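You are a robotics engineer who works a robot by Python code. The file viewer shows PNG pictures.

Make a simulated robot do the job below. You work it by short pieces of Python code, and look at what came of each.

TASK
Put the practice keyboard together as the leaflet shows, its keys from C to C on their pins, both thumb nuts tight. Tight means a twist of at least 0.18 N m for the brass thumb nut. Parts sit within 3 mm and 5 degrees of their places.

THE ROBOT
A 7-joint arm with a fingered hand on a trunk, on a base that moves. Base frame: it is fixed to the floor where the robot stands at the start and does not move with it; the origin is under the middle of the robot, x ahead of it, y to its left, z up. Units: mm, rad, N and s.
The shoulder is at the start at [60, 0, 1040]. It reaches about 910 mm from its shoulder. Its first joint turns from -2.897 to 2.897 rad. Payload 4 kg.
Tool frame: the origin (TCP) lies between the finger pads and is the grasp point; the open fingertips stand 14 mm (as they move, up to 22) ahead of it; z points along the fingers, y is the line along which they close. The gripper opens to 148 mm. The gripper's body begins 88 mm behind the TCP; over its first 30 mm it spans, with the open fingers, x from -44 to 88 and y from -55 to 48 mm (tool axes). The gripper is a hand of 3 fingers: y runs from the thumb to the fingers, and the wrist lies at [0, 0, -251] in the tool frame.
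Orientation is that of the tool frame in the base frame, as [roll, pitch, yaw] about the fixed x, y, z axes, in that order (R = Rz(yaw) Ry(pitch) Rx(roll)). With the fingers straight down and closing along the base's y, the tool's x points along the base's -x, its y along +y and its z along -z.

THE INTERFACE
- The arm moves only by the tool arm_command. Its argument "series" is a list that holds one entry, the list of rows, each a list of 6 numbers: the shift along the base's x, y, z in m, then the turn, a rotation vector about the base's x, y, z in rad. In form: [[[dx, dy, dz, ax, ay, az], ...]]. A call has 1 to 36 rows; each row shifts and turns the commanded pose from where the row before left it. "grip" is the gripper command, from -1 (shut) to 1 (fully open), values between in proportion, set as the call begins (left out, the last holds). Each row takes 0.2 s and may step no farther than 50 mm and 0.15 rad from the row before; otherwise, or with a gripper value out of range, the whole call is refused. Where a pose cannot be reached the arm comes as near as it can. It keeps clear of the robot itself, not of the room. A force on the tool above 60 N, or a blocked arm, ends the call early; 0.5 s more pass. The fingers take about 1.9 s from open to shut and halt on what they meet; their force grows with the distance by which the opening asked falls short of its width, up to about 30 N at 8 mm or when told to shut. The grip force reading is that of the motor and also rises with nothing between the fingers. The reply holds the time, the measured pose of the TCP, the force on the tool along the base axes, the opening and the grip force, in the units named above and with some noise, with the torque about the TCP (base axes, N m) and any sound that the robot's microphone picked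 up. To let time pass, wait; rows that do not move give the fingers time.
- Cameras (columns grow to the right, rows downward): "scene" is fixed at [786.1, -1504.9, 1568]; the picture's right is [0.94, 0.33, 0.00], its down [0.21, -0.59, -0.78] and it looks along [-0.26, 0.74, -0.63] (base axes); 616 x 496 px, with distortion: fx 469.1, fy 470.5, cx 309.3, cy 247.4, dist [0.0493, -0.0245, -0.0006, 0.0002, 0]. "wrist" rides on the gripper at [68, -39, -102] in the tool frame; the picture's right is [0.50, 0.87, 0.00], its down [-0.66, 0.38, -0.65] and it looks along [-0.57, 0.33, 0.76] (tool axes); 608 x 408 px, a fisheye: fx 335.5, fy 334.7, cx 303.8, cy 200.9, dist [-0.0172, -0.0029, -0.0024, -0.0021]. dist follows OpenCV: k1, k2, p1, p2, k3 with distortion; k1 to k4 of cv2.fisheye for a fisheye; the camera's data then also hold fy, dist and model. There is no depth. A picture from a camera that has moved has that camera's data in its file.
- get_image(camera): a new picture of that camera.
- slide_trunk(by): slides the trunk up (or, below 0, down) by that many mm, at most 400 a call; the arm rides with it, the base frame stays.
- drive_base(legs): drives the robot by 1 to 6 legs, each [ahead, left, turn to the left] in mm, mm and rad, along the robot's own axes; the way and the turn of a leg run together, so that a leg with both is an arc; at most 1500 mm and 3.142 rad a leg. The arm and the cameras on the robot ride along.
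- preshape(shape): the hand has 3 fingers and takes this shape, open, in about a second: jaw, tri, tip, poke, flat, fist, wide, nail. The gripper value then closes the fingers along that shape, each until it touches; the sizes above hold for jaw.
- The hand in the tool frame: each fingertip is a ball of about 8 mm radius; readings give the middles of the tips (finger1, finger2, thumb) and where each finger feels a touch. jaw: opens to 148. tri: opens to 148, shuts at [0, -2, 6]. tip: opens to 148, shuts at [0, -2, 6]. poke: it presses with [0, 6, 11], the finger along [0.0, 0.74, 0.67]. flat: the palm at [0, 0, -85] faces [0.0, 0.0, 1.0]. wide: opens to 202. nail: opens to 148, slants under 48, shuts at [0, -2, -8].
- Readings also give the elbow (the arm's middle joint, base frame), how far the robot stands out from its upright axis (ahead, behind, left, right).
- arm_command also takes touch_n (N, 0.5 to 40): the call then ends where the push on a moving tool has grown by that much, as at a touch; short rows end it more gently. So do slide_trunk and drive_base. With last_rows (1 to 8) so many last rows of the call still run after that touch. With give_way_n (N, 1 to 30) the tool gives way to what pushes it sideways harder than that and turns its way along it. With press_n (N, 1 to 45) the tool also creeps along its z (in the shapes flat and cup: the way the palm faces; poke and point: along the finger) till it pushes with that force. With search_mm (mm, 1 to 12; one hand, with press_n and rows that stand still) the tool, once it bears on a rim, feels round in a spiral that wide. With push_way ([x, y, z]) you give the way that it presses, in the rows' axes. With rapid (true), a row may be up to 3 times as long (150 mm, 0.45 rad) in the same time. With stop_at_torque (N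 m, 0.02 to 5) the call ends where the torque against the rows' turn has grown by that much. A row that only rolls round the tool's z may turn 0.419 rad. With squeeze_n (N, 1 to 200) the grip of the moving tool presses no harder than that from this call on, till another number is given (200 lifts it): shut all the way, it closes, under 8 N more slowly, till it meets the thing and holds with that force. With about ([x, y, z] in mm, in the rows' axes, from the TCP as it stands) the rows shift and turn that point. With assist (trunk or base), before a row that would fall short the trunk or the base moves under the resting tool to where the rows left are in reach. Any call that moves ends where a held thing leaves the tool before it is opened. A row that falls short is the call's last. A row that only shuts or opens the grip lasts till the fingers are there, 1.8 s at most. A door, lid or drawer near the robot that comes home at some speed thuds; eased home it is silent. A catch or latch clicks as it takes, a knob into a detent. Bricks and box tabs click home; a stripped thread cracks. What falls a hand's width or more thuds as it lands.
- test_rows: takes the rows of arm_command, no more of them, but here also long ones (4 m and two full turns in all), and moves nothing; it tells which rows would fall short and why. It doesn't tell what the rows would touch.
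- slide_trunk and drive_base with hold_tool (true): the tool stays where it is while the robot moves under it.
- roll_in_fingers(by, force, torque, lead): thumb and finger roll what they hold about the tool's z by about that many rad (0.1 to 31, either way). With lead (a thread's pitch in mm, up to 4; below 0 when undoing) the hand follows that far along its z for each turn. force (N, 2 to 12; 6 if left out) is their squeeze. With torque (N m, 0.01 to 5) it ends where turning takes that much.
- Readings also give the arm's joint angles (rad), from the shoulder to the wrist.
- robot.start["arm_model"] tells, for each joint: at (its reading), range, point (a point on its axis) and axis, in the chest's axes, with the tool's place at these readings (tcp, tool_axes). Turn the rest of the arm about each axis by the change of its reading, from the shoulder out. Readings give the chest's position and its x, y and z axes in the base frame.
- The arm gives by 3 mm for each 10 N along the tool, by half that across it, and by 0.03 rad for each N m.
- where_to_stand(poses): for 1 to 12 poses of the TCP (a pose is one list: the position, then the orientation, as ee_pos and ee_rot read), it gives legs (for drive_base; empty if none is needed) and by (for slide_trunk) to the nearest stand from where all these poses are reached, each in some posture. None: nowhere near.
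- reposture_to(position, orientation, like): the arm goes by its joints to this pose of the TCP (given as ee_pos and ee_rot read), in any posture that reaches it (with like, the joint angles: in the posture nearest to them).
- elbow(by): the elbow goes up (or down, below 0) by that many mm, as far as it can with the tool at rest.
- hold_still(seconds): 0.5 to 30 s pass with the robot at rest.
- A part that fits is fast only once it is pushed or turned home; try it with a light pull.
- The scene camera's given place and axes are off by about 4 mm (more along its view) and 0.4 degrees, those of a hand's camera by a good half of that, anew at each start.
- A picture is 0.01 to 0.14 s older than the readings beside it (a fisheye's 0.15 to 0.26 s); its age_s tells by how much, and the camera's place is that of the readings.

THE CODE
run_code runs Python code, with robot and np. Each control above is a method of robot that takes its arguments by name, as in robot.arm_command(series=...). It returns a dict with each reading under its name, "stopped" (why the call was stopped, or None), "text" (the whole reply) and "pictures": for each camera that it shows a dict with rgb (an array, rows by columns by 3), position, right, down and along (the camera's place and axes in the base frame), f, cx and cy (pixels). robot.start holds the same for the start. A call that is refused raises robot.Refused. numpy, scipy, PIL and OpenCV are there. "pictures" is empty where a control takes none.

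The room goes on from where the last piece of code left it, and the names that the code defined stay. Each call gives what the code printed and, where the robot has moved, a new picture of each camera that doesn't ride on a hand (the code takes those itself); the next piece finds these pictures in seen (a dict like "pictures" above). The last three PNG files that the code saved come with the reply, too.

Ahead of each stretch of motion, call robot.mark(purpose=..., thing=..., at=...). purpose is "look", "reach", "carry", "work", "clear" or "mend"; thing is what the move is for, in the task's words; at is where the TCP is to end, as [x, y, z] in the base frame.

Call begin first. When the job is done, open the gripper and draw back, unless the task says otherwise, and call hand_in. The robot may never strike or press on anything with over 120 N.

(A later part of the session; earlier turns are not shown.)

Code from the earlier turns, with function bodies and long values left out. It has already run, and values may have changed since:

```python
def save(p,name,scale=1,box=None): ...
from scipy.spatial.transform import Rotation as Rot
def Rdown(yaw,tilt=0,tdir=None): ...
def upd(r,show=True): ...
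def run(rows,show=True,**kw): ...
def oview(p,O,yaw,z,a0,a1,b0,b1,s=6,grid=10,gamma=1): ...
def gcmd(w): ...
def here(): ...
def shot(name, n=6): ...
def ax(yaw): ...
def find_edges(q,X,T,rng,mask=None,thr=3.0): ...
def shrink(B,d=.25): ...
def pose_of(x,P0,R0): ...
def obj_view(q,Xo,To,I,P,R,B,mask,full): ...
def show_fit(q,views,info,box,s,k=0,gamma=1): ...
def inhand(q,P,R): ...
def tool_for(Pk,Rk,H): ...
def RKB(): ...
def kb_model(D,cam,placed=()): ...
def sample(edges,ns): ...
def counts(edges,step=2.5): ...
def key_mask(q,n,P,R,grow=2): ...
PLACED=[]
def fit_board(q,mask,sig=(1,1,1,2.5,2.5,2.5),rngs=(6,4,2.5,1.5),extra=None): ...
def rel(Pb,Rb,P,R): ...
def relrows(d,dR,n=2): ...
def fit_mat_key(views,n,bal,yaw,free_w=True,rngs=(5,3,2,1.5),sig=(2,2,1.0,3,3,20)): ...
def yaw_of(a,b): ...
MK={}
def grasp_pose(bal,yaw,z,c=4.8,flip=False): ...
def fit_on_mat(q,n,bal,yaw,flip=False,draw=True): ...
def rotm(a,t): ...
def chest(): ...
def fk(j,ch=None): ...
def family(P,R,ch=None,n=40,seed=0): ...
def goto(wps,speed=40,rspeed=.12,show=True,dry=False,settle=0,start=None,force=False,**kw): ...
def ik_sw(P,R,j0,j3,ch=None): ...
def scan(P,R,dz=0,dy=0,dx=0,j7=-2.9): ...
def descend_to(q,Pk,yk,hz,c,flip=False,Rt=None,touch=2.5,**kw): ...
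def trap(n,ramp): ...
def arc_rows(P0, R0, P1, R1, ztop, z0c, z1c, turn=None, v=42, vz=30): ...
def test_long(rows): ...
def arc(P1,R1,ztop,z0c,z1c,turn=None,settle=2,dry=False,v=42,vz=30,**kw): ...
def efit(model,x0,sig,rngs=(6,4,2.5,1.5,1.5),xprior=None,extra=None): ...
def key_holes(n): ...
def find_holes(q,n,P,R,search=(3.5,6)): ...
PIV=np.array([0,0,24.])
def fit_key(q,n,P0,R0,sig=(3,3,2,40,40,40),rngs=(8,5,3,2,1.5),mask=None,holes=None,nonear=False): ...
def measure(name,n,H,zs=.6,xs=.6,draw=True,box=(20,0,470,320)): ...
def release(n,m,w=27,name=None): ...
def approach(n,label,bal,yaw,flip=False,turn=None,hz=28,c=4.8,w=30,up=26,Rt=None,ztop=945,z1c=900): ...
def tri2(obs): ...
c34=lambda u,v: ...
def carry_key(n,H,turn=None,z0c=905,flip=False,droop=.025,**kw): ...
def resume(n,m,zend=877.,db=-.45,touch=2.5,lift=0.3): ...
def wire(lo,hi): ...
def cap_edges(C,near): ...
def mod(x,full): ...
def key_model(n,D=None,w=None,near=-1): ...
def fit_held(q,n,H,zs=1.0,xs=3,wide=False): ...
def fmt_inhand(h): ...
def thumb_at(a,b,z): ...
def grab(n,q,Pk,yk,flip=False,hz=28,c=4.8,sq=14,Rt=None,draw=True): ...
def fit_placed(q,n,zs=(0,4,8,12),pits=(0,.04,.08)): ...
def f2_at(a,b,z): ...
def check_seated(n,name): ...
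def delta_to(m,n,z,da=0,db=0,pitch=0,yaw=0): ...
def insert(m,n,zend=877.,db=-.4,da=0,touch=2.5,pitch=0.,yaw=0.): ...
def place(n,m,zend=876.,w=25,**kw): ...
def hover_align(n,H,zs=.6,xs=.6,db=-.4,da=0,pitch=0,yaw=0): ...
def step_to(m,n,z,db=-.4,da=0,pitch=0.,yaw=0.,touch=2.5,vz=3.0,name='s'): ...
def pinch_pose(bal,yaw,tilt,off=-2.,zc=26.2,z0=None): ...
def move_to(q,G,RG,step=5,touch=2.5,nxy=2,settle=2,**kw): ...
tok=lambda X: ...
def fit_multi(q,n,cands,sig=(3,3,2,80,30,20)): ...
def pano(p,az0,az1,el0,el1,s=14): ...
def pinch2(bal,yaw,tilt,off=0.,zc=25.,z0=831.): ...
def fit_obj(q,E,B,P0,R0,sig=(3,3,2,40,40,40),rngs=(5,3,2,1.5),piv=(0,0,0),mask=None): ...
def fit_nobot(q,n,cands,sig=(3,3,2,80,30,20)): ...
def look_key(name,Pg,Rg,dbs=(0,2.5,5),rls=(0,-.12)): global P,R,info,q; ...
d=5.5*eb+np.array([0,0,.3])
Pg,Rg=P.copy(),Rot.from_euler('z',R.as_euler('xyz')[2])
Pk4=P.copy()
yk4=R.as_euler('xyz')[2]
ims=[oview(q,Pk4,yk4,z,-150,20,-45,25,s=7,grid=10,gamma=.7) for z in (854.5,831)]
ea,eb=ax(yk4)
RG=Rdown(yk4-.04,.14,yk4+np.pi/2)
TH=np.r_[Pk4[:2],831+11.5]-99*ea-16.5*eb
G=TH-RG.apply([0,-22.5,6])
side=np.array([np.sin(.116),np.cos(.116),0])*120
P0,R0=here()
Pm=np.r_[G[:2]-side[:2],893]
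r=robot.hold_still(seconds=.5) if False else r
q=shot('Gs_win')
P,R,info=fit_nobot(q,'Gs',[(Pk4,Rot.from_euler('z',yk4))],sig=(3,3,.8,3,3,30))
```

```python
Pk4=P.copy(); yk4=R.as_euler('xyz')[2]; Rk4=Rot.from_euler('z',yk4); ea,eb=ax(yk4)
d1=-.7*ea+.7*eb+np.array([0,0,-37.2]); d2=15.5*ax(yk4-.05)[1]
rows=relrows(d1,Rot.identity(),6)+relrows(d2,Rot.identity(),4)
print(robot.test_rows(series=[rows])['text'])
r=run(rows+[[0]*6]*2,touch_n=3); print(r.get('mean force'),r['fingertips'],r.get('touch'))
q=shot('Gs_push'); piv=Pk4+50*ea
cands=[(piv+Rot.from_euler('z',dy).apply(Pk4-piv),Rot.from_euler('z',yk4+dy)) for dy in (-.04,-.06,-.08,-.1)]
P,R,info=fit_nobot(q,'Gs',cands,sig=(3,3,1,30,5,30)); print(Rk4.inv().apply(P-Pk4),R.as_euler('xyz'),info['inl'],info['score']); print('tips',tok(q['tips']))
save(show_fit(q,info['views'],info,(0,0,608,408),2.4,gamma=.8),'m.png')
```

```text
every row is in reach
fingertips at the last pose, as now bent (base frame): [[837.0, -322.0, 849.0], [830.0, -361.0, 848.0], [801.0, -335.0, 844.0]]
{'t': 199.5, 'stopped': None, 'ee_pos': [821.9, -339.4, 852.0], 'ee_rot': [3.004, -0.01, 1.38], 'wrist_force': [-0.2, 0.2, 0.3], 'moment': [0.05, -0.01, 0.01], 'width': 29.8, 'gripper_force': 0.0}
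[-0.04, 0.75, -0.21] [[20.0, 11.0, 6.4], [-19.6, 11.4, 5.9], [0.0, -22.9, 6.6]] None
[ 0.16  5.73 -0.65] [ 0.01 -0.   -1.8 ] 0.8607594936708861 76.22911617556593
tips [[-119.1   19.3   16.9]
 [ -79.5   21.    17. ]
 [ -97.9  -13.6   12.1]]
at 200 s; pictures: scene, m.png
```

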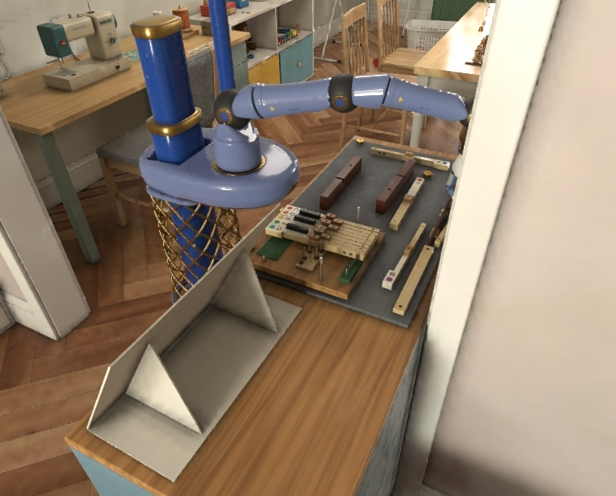

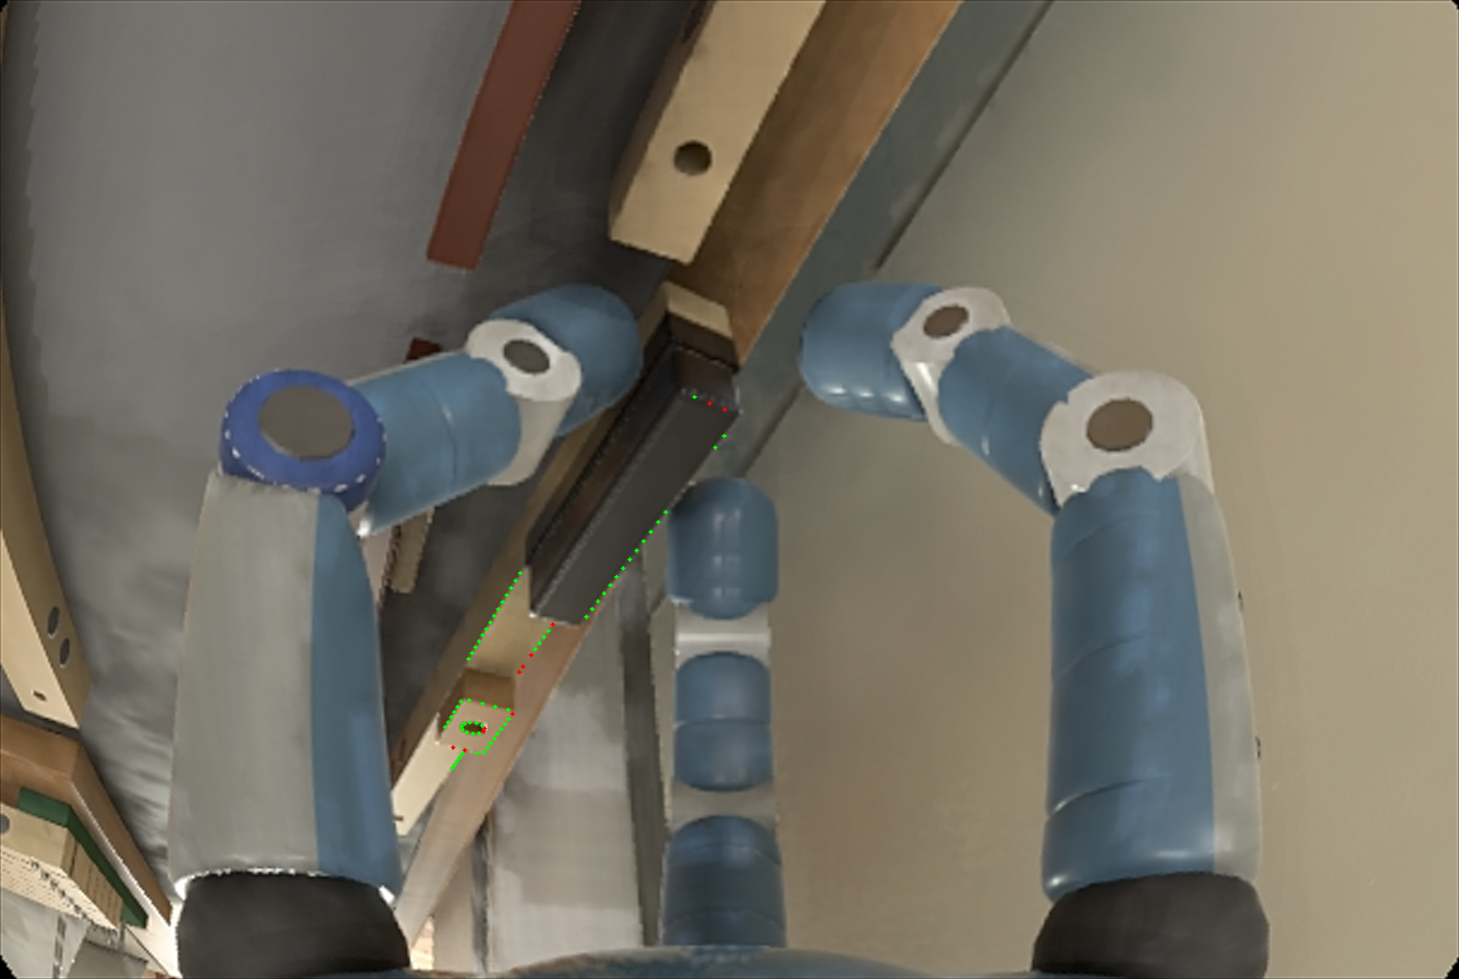

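```python
Pk5=P.copy(); Pk5[2]=831.; yk5=R.as_euler('xyz')[2]; ea,eb=ax(yk5)
Rt=Rdown(yk5,.06,yk5+np.pi/2); G,_=grasp_pose(Pk5,yk5,831+29.7,4.8)
robot.mark(purpose='reach',thing='the G# key',at=G.tolist())
P0,R0=here()
wps=[(P0-3.5*eb+[0,0,8],R0),(P0-3.5*eb+6*ea+[0,0,32],R0),(G+[0,0,25]-20*ea,Rt),(G+[0,0,22],Rt)]
goto(wps+[(G,Rt)],dry=True)
goto(wps,speed=22,settle=2)
q=shot('Gs_pre2'); P,R,info=fit_nobot(q,'Gs',[(Pk5,Rot.from_euler('z',yk5+dy)) for dy in (0,.015,-.015)],sig=(3,3,.8,20,3,30)); print(P-Pk5,R.as_euler('xyz'),info['inl'],info['score']); print('tips',tok(q['tips']))
save(show_fit(q,info['views'],info,(130,0,480,310),3.2,gamma=.8),'m.png')
save(oview(q,P,R.as_euler('xyz')[2],855.5,-70,120,-45,25,s=7,grid=5,gamma=.7),'a.png')
```

```text
5 every row is in reach
fingertips at the last pose, as now bent (base frame): [[812.0, -417.0, 856.0], [803.0, -456.0, 856.0], [775.0, -429.0, 854.0]]
{'t': 201.5, 'stopped': None, 'ee_pos': [796.7, -434.9, 883.4], 'ee_rot': [3.083, -0.003, 1.339], 'wrist_force': [0.1, 0.0, -0.2], 'moment': [-0.01, -0.03, -0.03], 'width': 29.8, 'gripper_force': 0.0}
err [ 0.55 -0.08  0.99] [ 2.1  0.2 -4.5] j [0.042, 1.175, 0.194, 0.52, -0.187, 1.396, 0.173] tips [[20.0, 11.0, 6.4], [-19.6, 11.4, 5.9], [0.0, -22.9, 6.6]]
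[ 0.32  0.46 -0.27] [ 0.  -0.  -1.8] 0.9791666666666666 147.89715659017878
tips [[-19.4  16.7  47.2]
 [ 20.2  16.9  47.6]
 [  0.4 -17.2  45. ]]
at 201 s; pictures: scene, m.png, a.png
```

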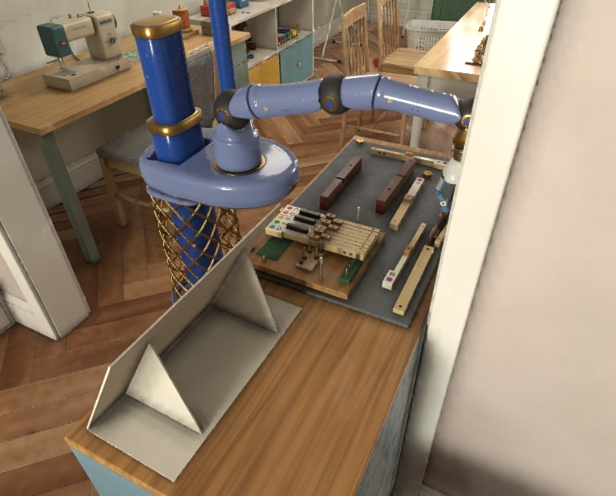

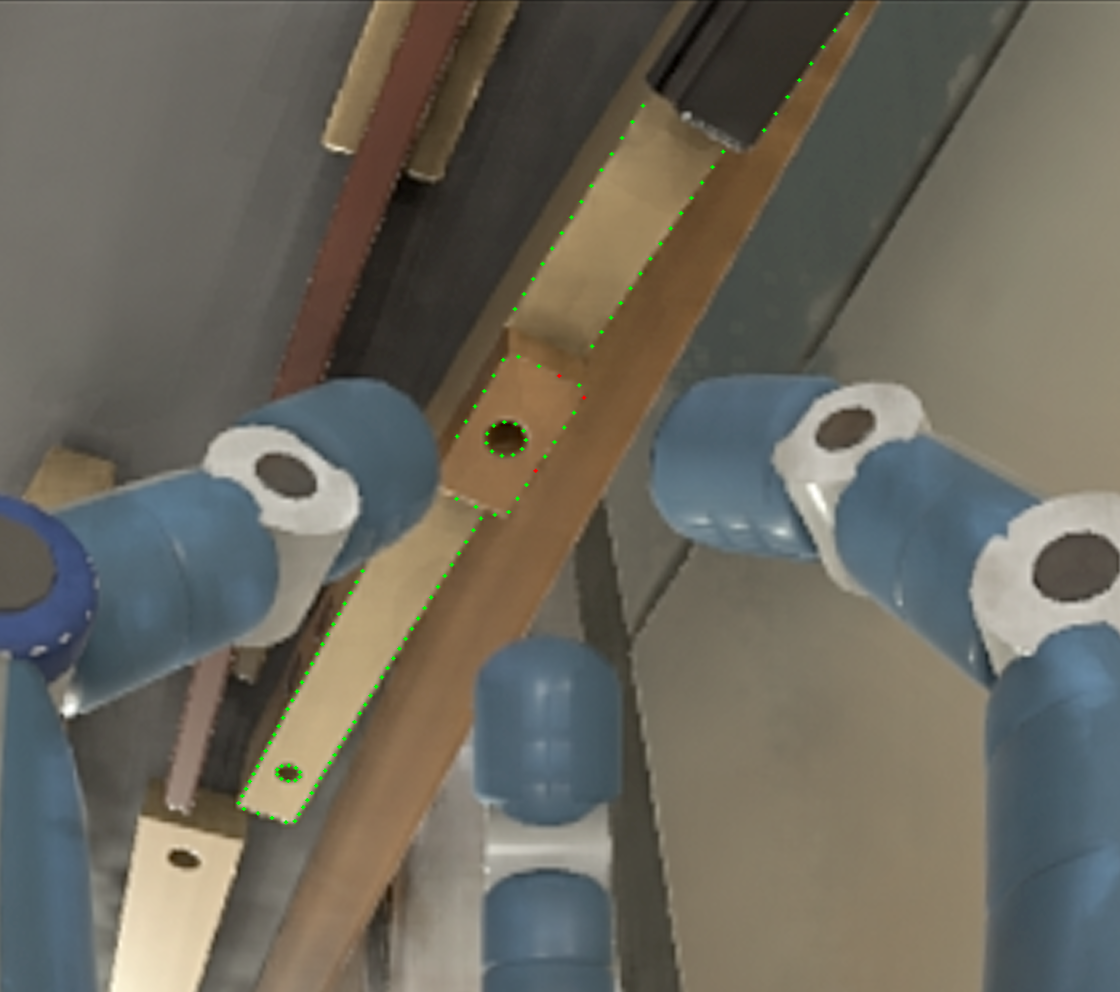

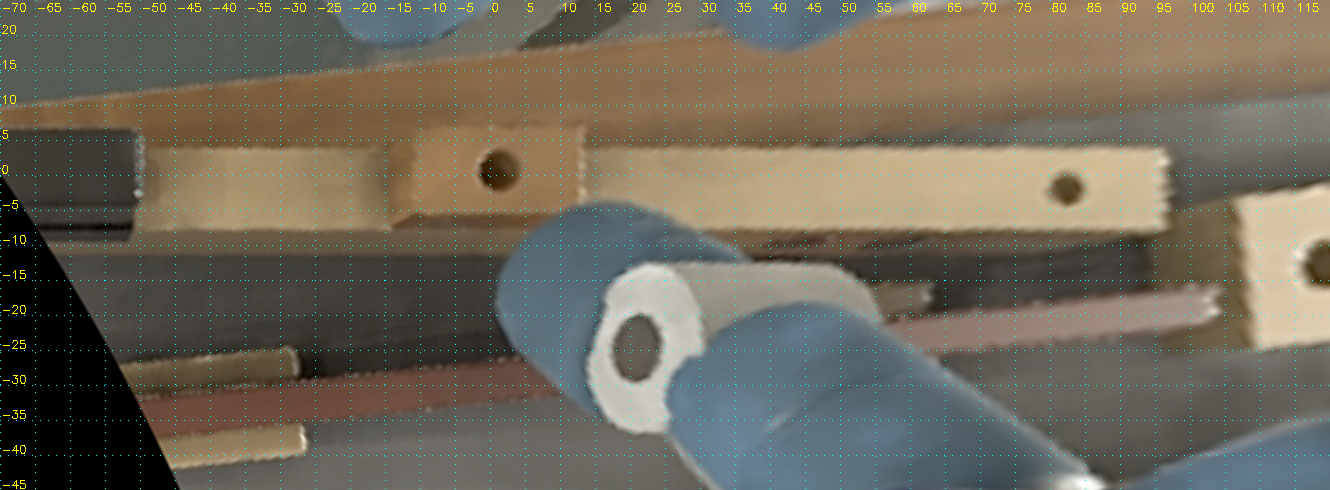

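```python
def grab2(n,q,Pk,yk,Rt,hz=29,c=4.8,sq=16,w=26):
    r=descend_to(q,Pk,yk,hz,c,False,Rt,grip=gcmd(w))
    q=shot(n+'_low2'); Pk2,Rk2,info=fit_nobot(q,n,[(Pk,Rot.from_euler('z',yk))],sig=(3,3,.8,5,3,30)); H0=inhand(q,Pk2,Rk2); print(fmt_inhand(H0),'inl %.2f'%info['inl'])
    g=H0[0]+H0[1].apply(PIV)
    if r['stopped'] or abs(g[0])>3 or abs(g[1]+c)>2.5 or abs(H0[0][2]-hz)>2.2: save(show_fit(q,info['views'],info,(130,0,480,310),2.8),'g.png'); raise RuntimeError('key not between the fingers as planned')
    r=upd(robot.arm_command(series=[[[0]*6]],grip=-1,squeeze_n=sq)); print(r['fingertips'],r.get('touch'))
    q=shot(n+'_grip2'); t=q['tips']; Rh=H0[1]*Rot.from_rotvec([.07,0,0]); g=np.array([g[0],(t[0,1]+t[1,1])/4+t[2,1]/2,g[2]-1.5])
    P,R,info=fit_held(q,n,(g-Rh.apply(PIV),Rh),1.,1.5)
    if info['inl']<.8 or info['holes'] is None or len(info['holes'])<4: P,R,info=fit_held(q,n,(g-Rh.apply(PIV),Rh),1.,1.5,wide=True)
    H=inhand(q,P,R); print(fmt_inhand(H),'inl %.2f'%info['inl'],info['holes'],'world rpy',R.as_euler('xyz'))
    save(show_fit(q,info['views'],info,(130,0,480,310),2.8),'g.png')
    return H
Pk5=P.copy(); yk5=R.as_euler('xyz')[2]; Rt=Rdown(yk5,.06,yk5+np.pi/2)
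H=grab2('Gs',q,Pk5,yk5,Rt,hz=29,c=4.5)
```

```text
{'t': 203.0, 'stopped': None, 'ee_pos': [796.0, -434.6, 860.2], 'ee_rot': [3.079, 0.003, 1.347], 'wrist_force': [1.0, 0.2, -0.1], 'moment': [0.0, -0.03, -0.03], 'width': 27.3, 'gripper_force': 0.0}
[0.14, -0.01, 0.59] [[17.8, 12.0, 4.1], [-17.5, 11.7, 4.7], [-0.6, -21.1, 5.6]] [None, None, [-1.4, -30.8, 2.3]]
in hand [ 0.32 -6.03 28.7 ] rot(mrad) [-62.9  -0.6  -3.8] inl 0.96
{'t': 204.3, 'stopped': None, 'ee_pos': [796.0, -434.6, 860.0], 'ee_rot': [3.079, 0.003, 1.347], 'wrist_force': [0.0, -0.3, 0.0], 'moment': [0.02, 0.01, -0.02], 'width': 16.8, 'gripper_force': 12.1}
[[6.9, 6.1, 2.2], [-7.0, 7.9, 3.1], [-0.3, -15.6, 6.6]] [[5.0, 2.2, 4.1], [-5.7, 2.9, 4.5], [0.0, -11.2, 4.8]]
in hand [ 2.31 -2.05 26.3 ] rot(mrad) [90.  11.8 30.9] inl 0.91 [ 0.12  0.08 -0.09 -0.09] world rpy [ 0.15  0.01 -1.76]
at 204 s; pictures: scene, g.png
```

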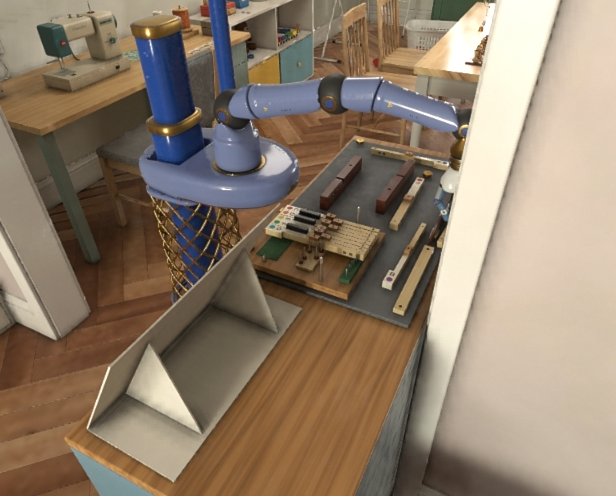

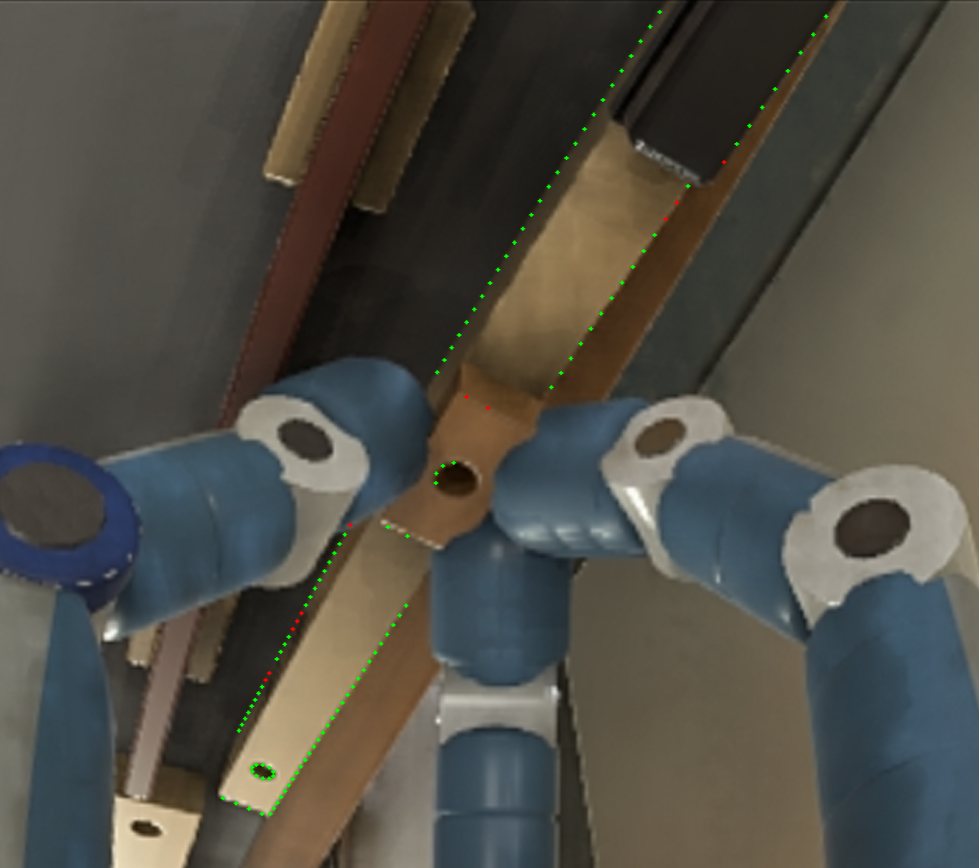

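```python
Hh=carry_key('Gs',H,turn=1.65,droop=.03); m=hover_align('Gs',Hh,db=-.4,da=.5,pitch=-.012)
```

```text
{'t': 209.1, 'stopped': None, 'ee_pos': [514.0, -673.1, 927.3], 'ee_rot': [-3.055, 0.043, 2.993], 'wrist_force': [0.7, -0.1, -1.0], 'moment': [0.01, -0.01, -0.01], 'width': 15.7, 'gripper_force': 16.2}
rows 22 err [-0.61  0.13 -0.13] [ 1.9 -0.6  1.4] j [0.902, 0.489, 0.469, 1.709, -0.342, 0.937, -1.824] tips [[7.2, 6.2, 2.6], [-6.8, 6.0, 2.8], [-0.3, -15.6, 6.6]] [[6.7, 0.9, 5.2], [-7.4, 1.4, 6.1], [-0.5, -11.3, 6.0]]
in hand [ 2.38 -4.3  26.96] rot(mrad) [41.6  4.4 15.9] key inl 0.84/129 holes [ 0.05  0.   -0.1  -0.02] board inl 0.83/288 [-0.04  0.34  0.99 -0.74 -1.08 -1.09]
 bal hole [ -0.1   -1.84 898.69] back hole [ -0.16  -2.95 902.  ] rot [-45.66 -36.44 -13.22]
in hand [ 2.39 -4.31 26.91] rot(mrad) [39.1  5.5 15. ] key inl 0.88/128 holes [0.09 0.04 0.02 0.  ] board inl 0.82/304 [ 0.31  0.98 -0.26 -6.27 -3.39  0.59]
 bal hole [ -0.02  -0.97 896.6 ] back hole [ -0.03  -1.25 897.61] rot [ -0.47 -11.19  -3.12]
at 210 s; pictures: scene, m.png
```

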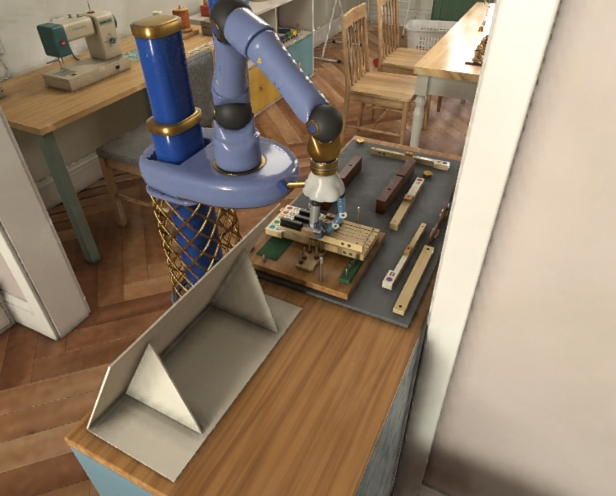

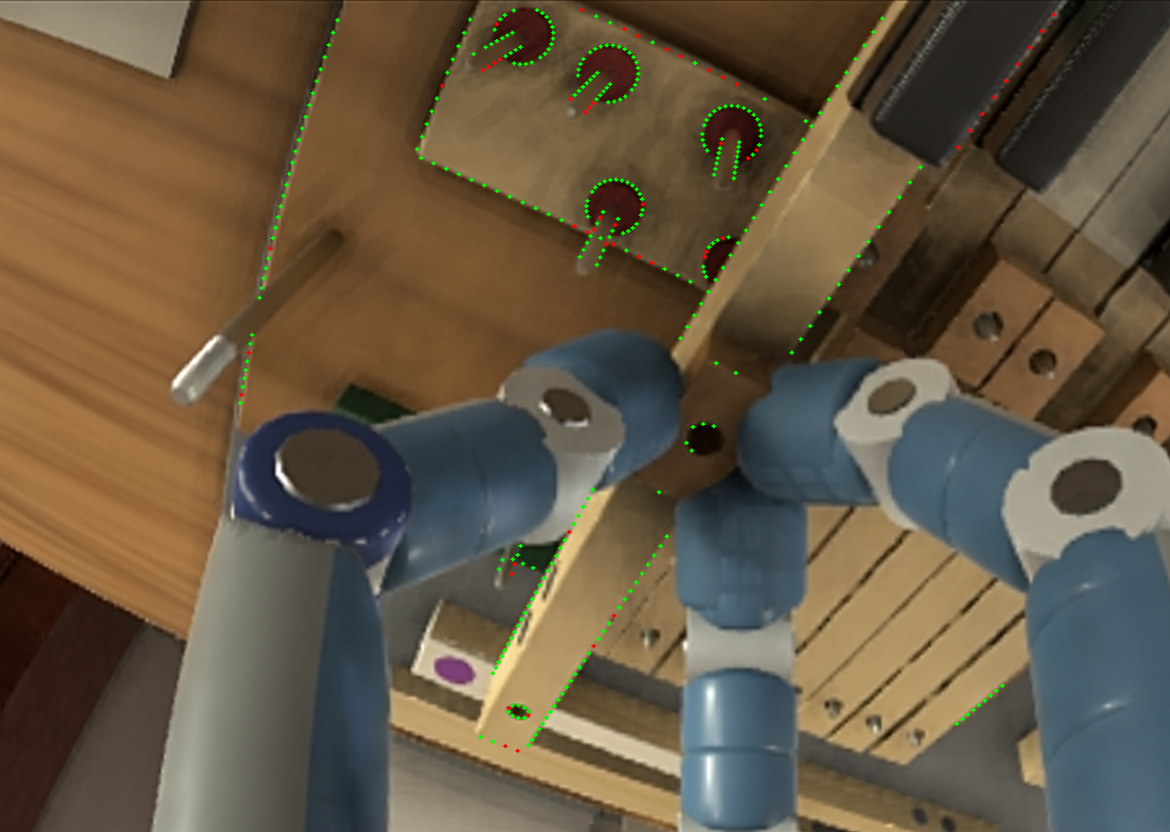

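```python
place('Gs',m,zend=876,db=-.4,da=.5,pitch=-.012); print(PLACED)
```

```text
force [-0.75, 0.34, 0.97] [-0.3, -0.5, -0.2] touch [[6.8, 0.7, 4.9], [-7.4, 1.1, 4.7], [0.3, -12.7, 5.6]]
in hand [ 2.74 -4.3  26.81] rot(mrad) [39.5 18.9 15.2] key inl 0.88/128 holes [0.12 0.07 0.06 0.01] board inl 0.81/250 [ 0.16  0.95  0.22 -0.16 -0.08 -0.18]
 bal hole [  0.75  -0.18 888.33] back hole [  0.75  -0.36 888.36] rot [-5.65 -0.26 -2.05]
force [0.42, 0.49, -0.33] [0.2, 0.0, -1.4] touch [[6.8, 1.2, 5.1], [-7.0, 0.7, 6.7], [0.0, -11.0, 6.7]]
in hand [ 2.61 -4.33 26.79] rot(mrad) [39.1 11.2 16.7] key inl 0.84/129 holes [0.13 0.06 0.04 0.01] board inl 0.86/256 [-0.53  0.86  1.04 -1.14  0.38 -0.91]
 bal hole [  0.25  -0.79 875.35] back hole [  0.24  -0.78 877.04] rot [ -9.13 -18.77   0.  ]
front z 873.3058746162156
{'t': 214.3, 'stopped': None, 'ee_pos': [513.7, -673.9, 903.9], 'ee_rot': [-3.093, 0.03, 3.004], 'wrist_force': [0.3, 0.4, -0.2], 'moment': [-0.01, 0.0, 0.0], 'width': 24.8, 'gripper_force': 0.1}
[[15.7, 10.2, 4.8], [-16.0, 10.5, 4.7], [-0.4, -20.6, 6.5]] None []
Gs seat offset [-0.46 -0.06 -0.3 ] rot [-8.63 -2.2  -5.11] inl 0.85/150 front [-83.46   0.5   -0.54] back [-0.46 -0.51 -0.1 ]
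['C', 'Cs', 'D', 'Ds', 'E', 'F', 'Fs', 'G', 'Gs']
at 214 s; pictures: scene, m.png, r.png
```

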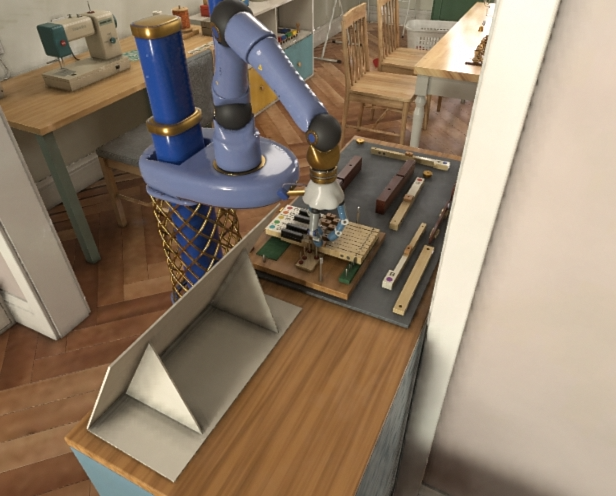

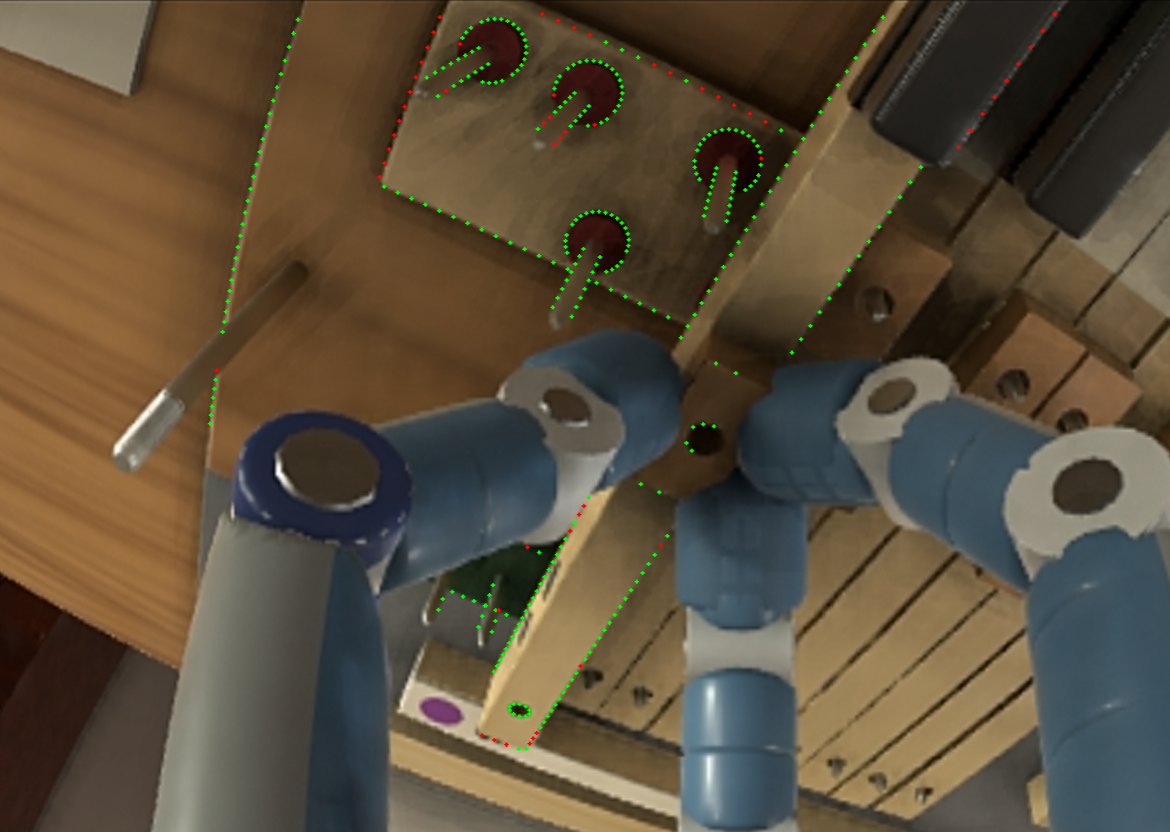

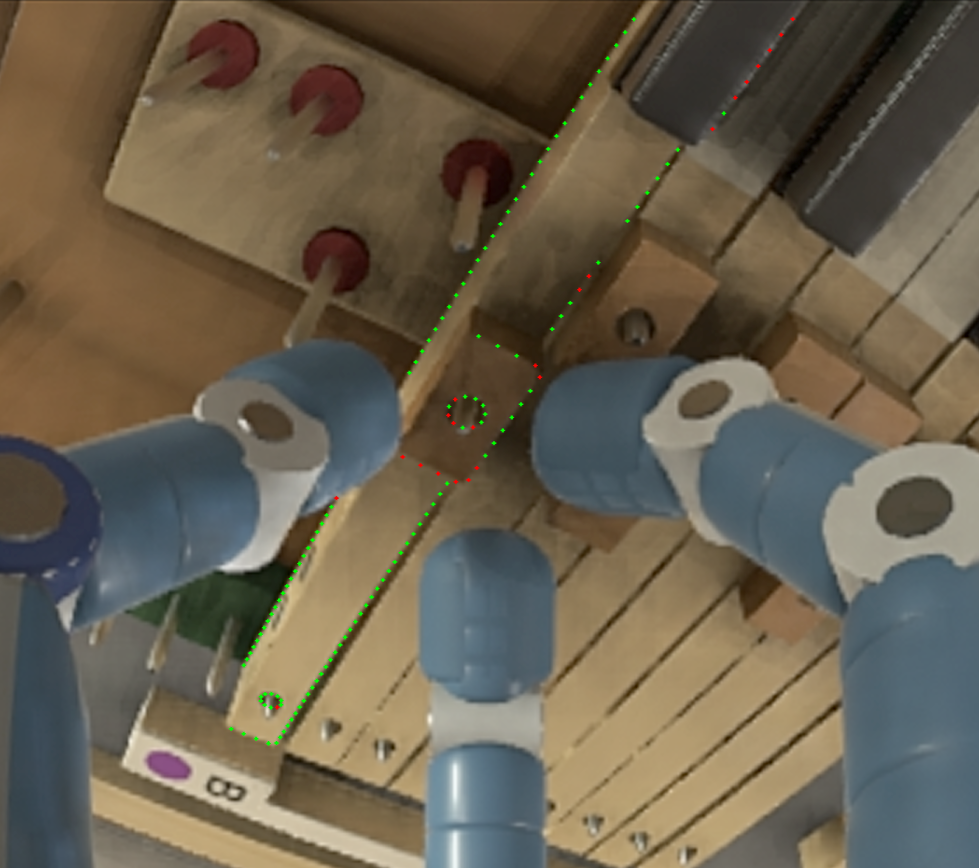

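```python
q,Pk,yk=approach('A','the A key',MK['A'][0],MK['A'][1],turn=-3.14)
```

```text
{'t': 220.7, 'stopped': None, 'ee_pos': [615.9, -113.2, 885.0], 'ee_rot': [3.138, -0.001, -0.118], 'wrist_force': [0.2, 0.6, 0.3], 'moment': [-0.01, 0.01, -0.02], 'width': 29.7, 'gripper_force': 0.1}
rows 31 err [-0.51  0.82  0.21] [-3.2  0.6  2.6] j [-0.534, 0.709, 0.091, 1.4, -0.072, 1.037, 2.215] tips [[20.6, 11.0, 5.8], [-20.6, 11.3, 6.9], [0.1, -22.5, 5.7]] None
A on mat [ 617.7  -107.99  831.34] yaw 3.019 moved [-0.5   0.71  0.34] inl 0.86/217 score 180
at 221 s; pictures: scene, m.png
```

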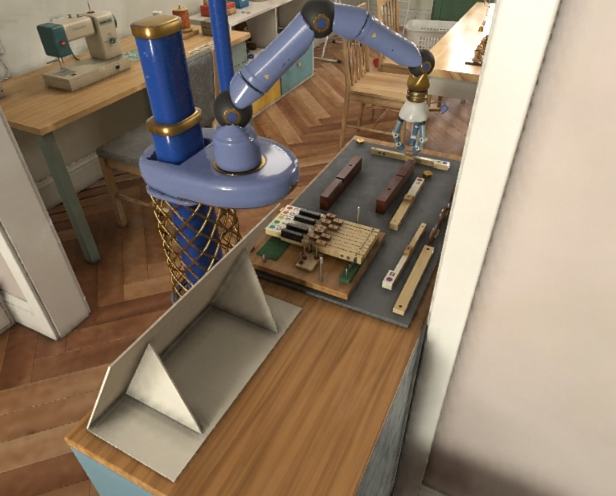

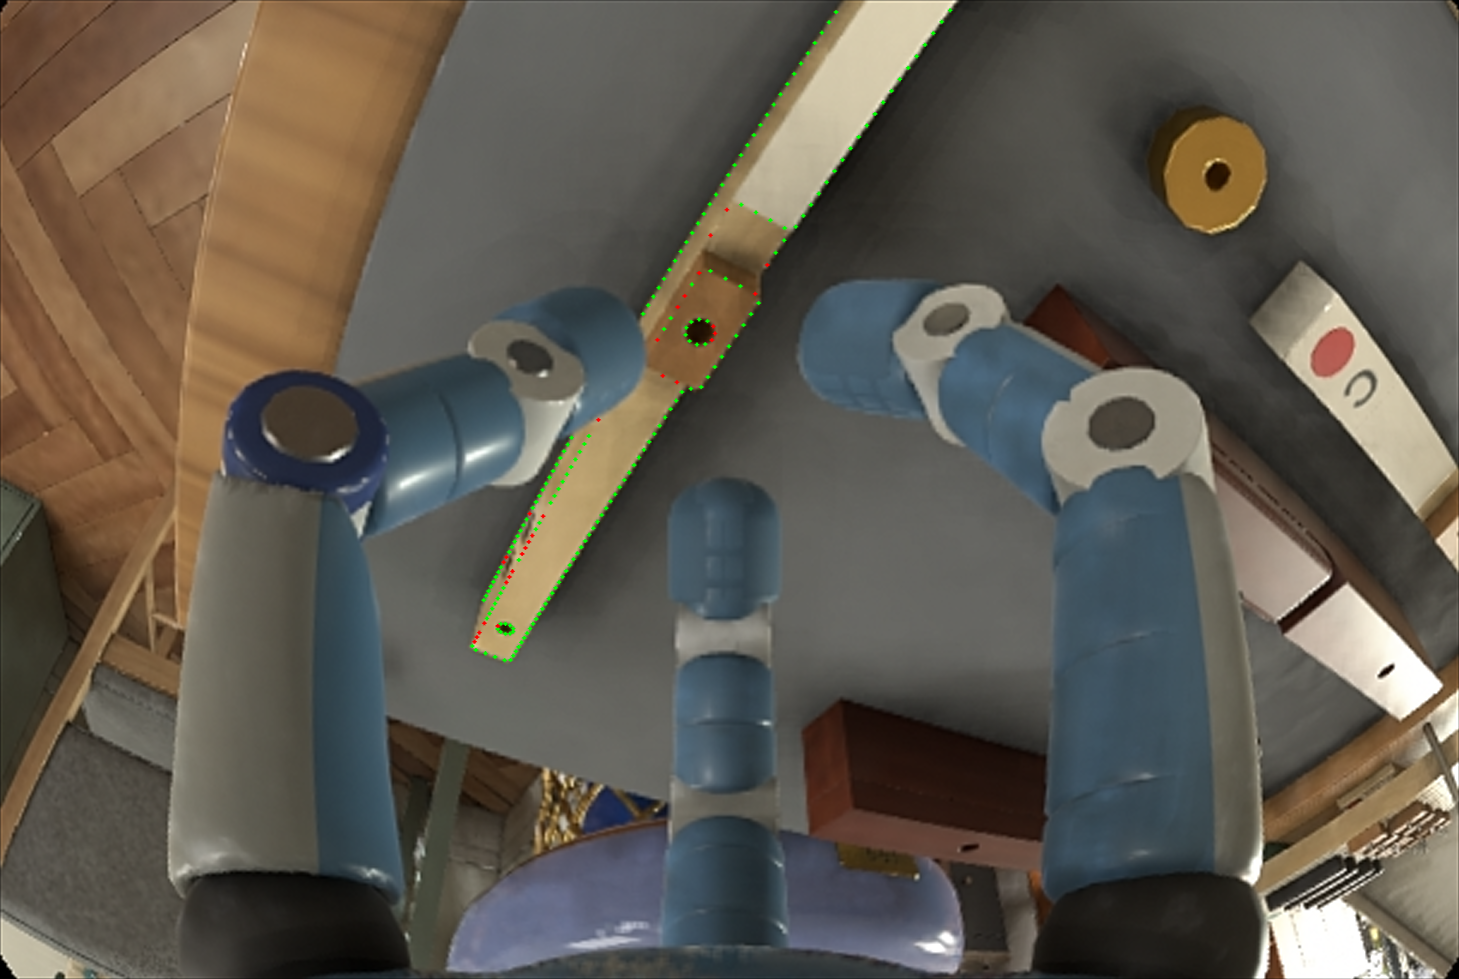

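```python
H=grab('A',q,Pk,yk,hz=28.5,sq=16); Hh=carry_key('A',H,turn=3.14,droop=.04); m=hover_align('A',Hh,db=-.4,da=-.2,pitch=-.012)
```

```text
{'t': 222.5, 'stopped': None, 'ee_pos': [617.3, -112.2, 859.9], 'ee_rot': [3.138, 0.0, -0.125], 'wrist_force': [-0.2, 0.5, -0.3], 'moment': [0.03, -0.02, 0.0], 'width': 29.7, 'gripper_force': 0.1}
[-0.52, -0.47, -0.33] [[20.6, 11.0, 5.8], [-20.6, 11.3, 6.9], [0.1, -22.5, 5.7]] None
A on mat [ 618.52 -107.58  830.96] yaw 3.020 moved [ 0.81  0.41 -0.04] inl 0.89/234 score 205
in hand [ 0.23 -5.24 28.93] rot(mrad) [-3.1  0.   3.4]
{'t': 224.0, 'stopped': None, 'ee_pos': [617.3, -112.1, 859.8], 'ee_rot': [3.138, 0.0, -0.125], 'wrist_force': [0.3, -0.5, -0.3], 'moment': [0.02, 0.02, 0.0], 'width': 14.0, 'gripper_force': 15.9}
[[5.7, 8.0, 3.3], [-7.5, 7.5, 2.3], [0.2, -15.5, 5.2]] [[4.4, 3.9, 4.2], [-5.0, 4.4, 5.4], [-0.2, -9.9, 5.8]]
in hand [ 1.09 -1.4  26.83] rot(mrad) [ 76.   11.9 -12.2] inl 0.90 [0.16 0.13 0.02 0.  ]
{'t': 231.0, 'stopped': None, 'ee_pos': [486.2, -684.9, 927.6], 'ee_rot': [-3.067, 0.05, 3.036], 'wrist_force': [-0.1, 0.1, -0.6], 'moment': [0.01, -0.04, -0.02], 'width': 14.6, 'gripper_force': 16.2}
rows 33 err [-0.45 -0.47 -0.18] [ 1.5 -0.6  1.9] j [0.906, 0.433, 0.374, 1.768, -0.243, 0.897, -2.002] tips [[4.4, 7.8, 1.7], [-5.5, 8.3, 2.7], [0.2, -15.5, 5.2]] [None, None, [-0.9, -9.2, 4.2]]
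in hand [ 2.41 -1.68 26.73] rot(mrad) [86.1 56.  -6.2] key inl 0.79/153 holes [ 0.23  0.14 -0.12 -0.08] board inl 0.91/226 [ 0.05 -0.16 -0.08 -0.3   0.39 -1.08]
 bal hole [ -0.81   0.04 900.36] back hole [ -0.82   0.9  899.95] rot [11.74  3.62  7.5 ]
in hand [ 2.47 -1.71 26.66] rot(mrad) [85.2 56.4 -6.4] key inl 0.88/152 holes [ 0.19  0.14 -0.11 -0.08] board inl 0.93/214 [-0.18  0.48  0.34 -1.07 -0.28 -2.08]
 bal hole [ -0.14  -0.27 895.37] back hole [ -0.15  -0.33 896.58] rot [ -2.63 -10.5   -0.5 ]
at 232 s; pictures: scene, m.png
```

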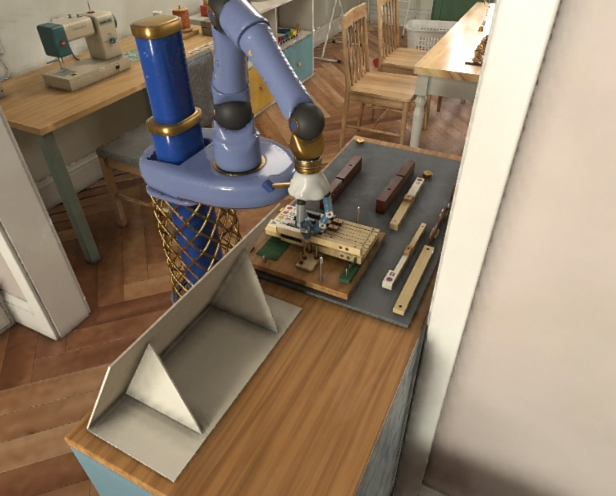

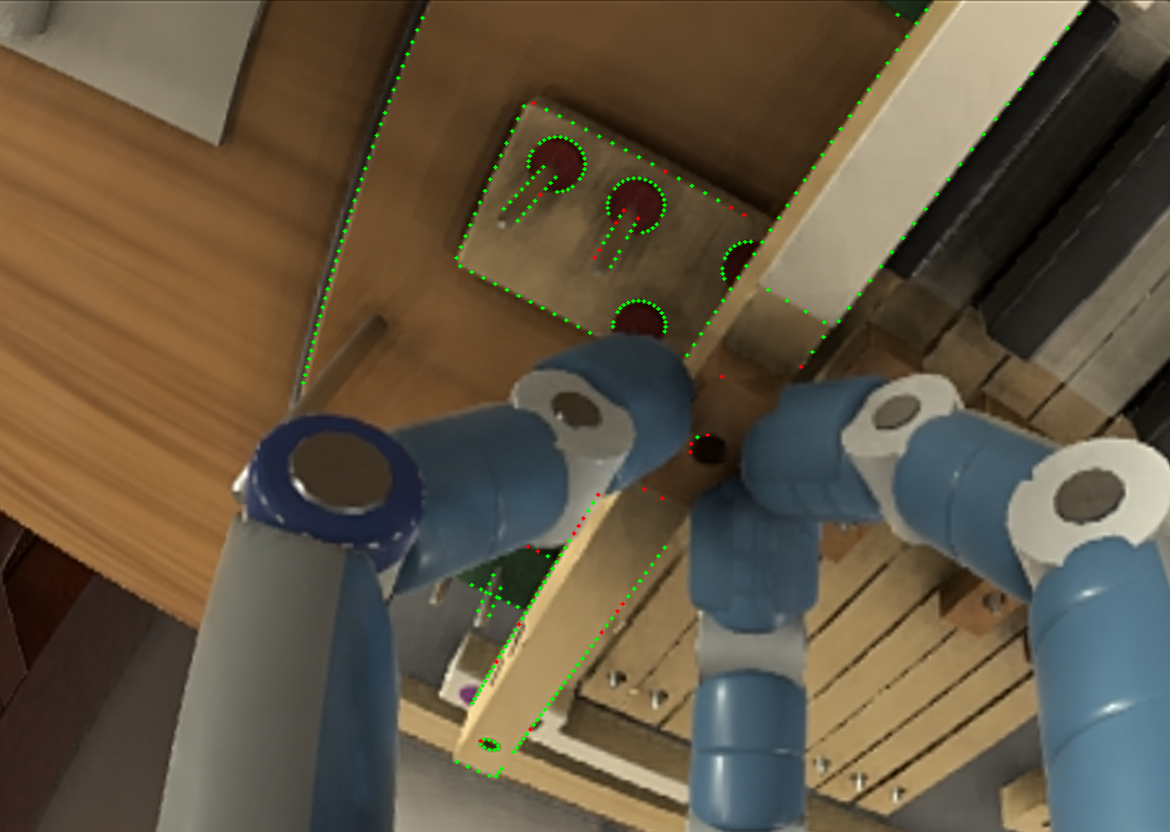

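```python
place('A',m,zend=876,db=-.4,da=-.2,pitch=-.012); print(PLACED)
```

```text
force [-0.04, 0.24, -0.51] [0.0, -0.5, -1.1] touch [None, None, [0.2, -9.5, 4.8]]
in hand [ 2.54 -1.66 26.54] rot(mrad) [89.6 57.  -7.1] key inl 0.82/147 holes [ 0.23  0.16 -0.16 -0.09] board inl 0.95/204 [-0.17  0.5   0.06 -0.39 -0.37 -1.84]
 bal hole [ -0.66  -0.86 888.22] back hole [ -0.66  -0.98 889.28] rot [ 2.48 -9.23 -1.04]
force [0.15, -0.18, -0.7] [-0.1, -0.3, -0.7] touch [None, None, [-1.0, -10.5, 5.4]]
in hand [ 2.85 -1.74 26.42] rot(mrad) [88.3 67.2 -4.9] key inl 0.83/153 holes [ 0.24  0.19 -0.15 -0.07] board inl 0.87/179 [ 0.56  0.01  0.46 -0.3  -1.42 -1.11]
 bal hole [ -0.66  -0.62 877.3 ] back hole [ -0.66  -0.66 877.16] rot [-0.13  1.29 -0.33]
front z 877.4722217556579
{'t': 236.2, 'stopped': None, 'ee_pos': [486.9, -685.0, 904.0], 'ee_rot': [-3.053, 0.068, 3.027], 'wrist_force': [-0.3, -0.2, 0.2], 'moment': [-0.01, -0.01, 0.03], 'width': 24.3, 'gripper_force': 0.0}
[[17.0, 9.8, 6.0], [-16.9, 8.8, 4.2], [0.1, -19.8, 4.9]] None []
A seat offset [-0.7  -0.81 -0.07] rot [-6.08 -1.38  4.4 ] inl 0.96/172 front [-130.7    -1.38   -0.25] back [-0.7  -0.3   0.09]
['C', 'Cs', 'D', 'Ds', 'E', 'F', 'Fs', 'G', 'Gs', 'A']
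at 236 s; pictures: scene, m.png, r.png
```

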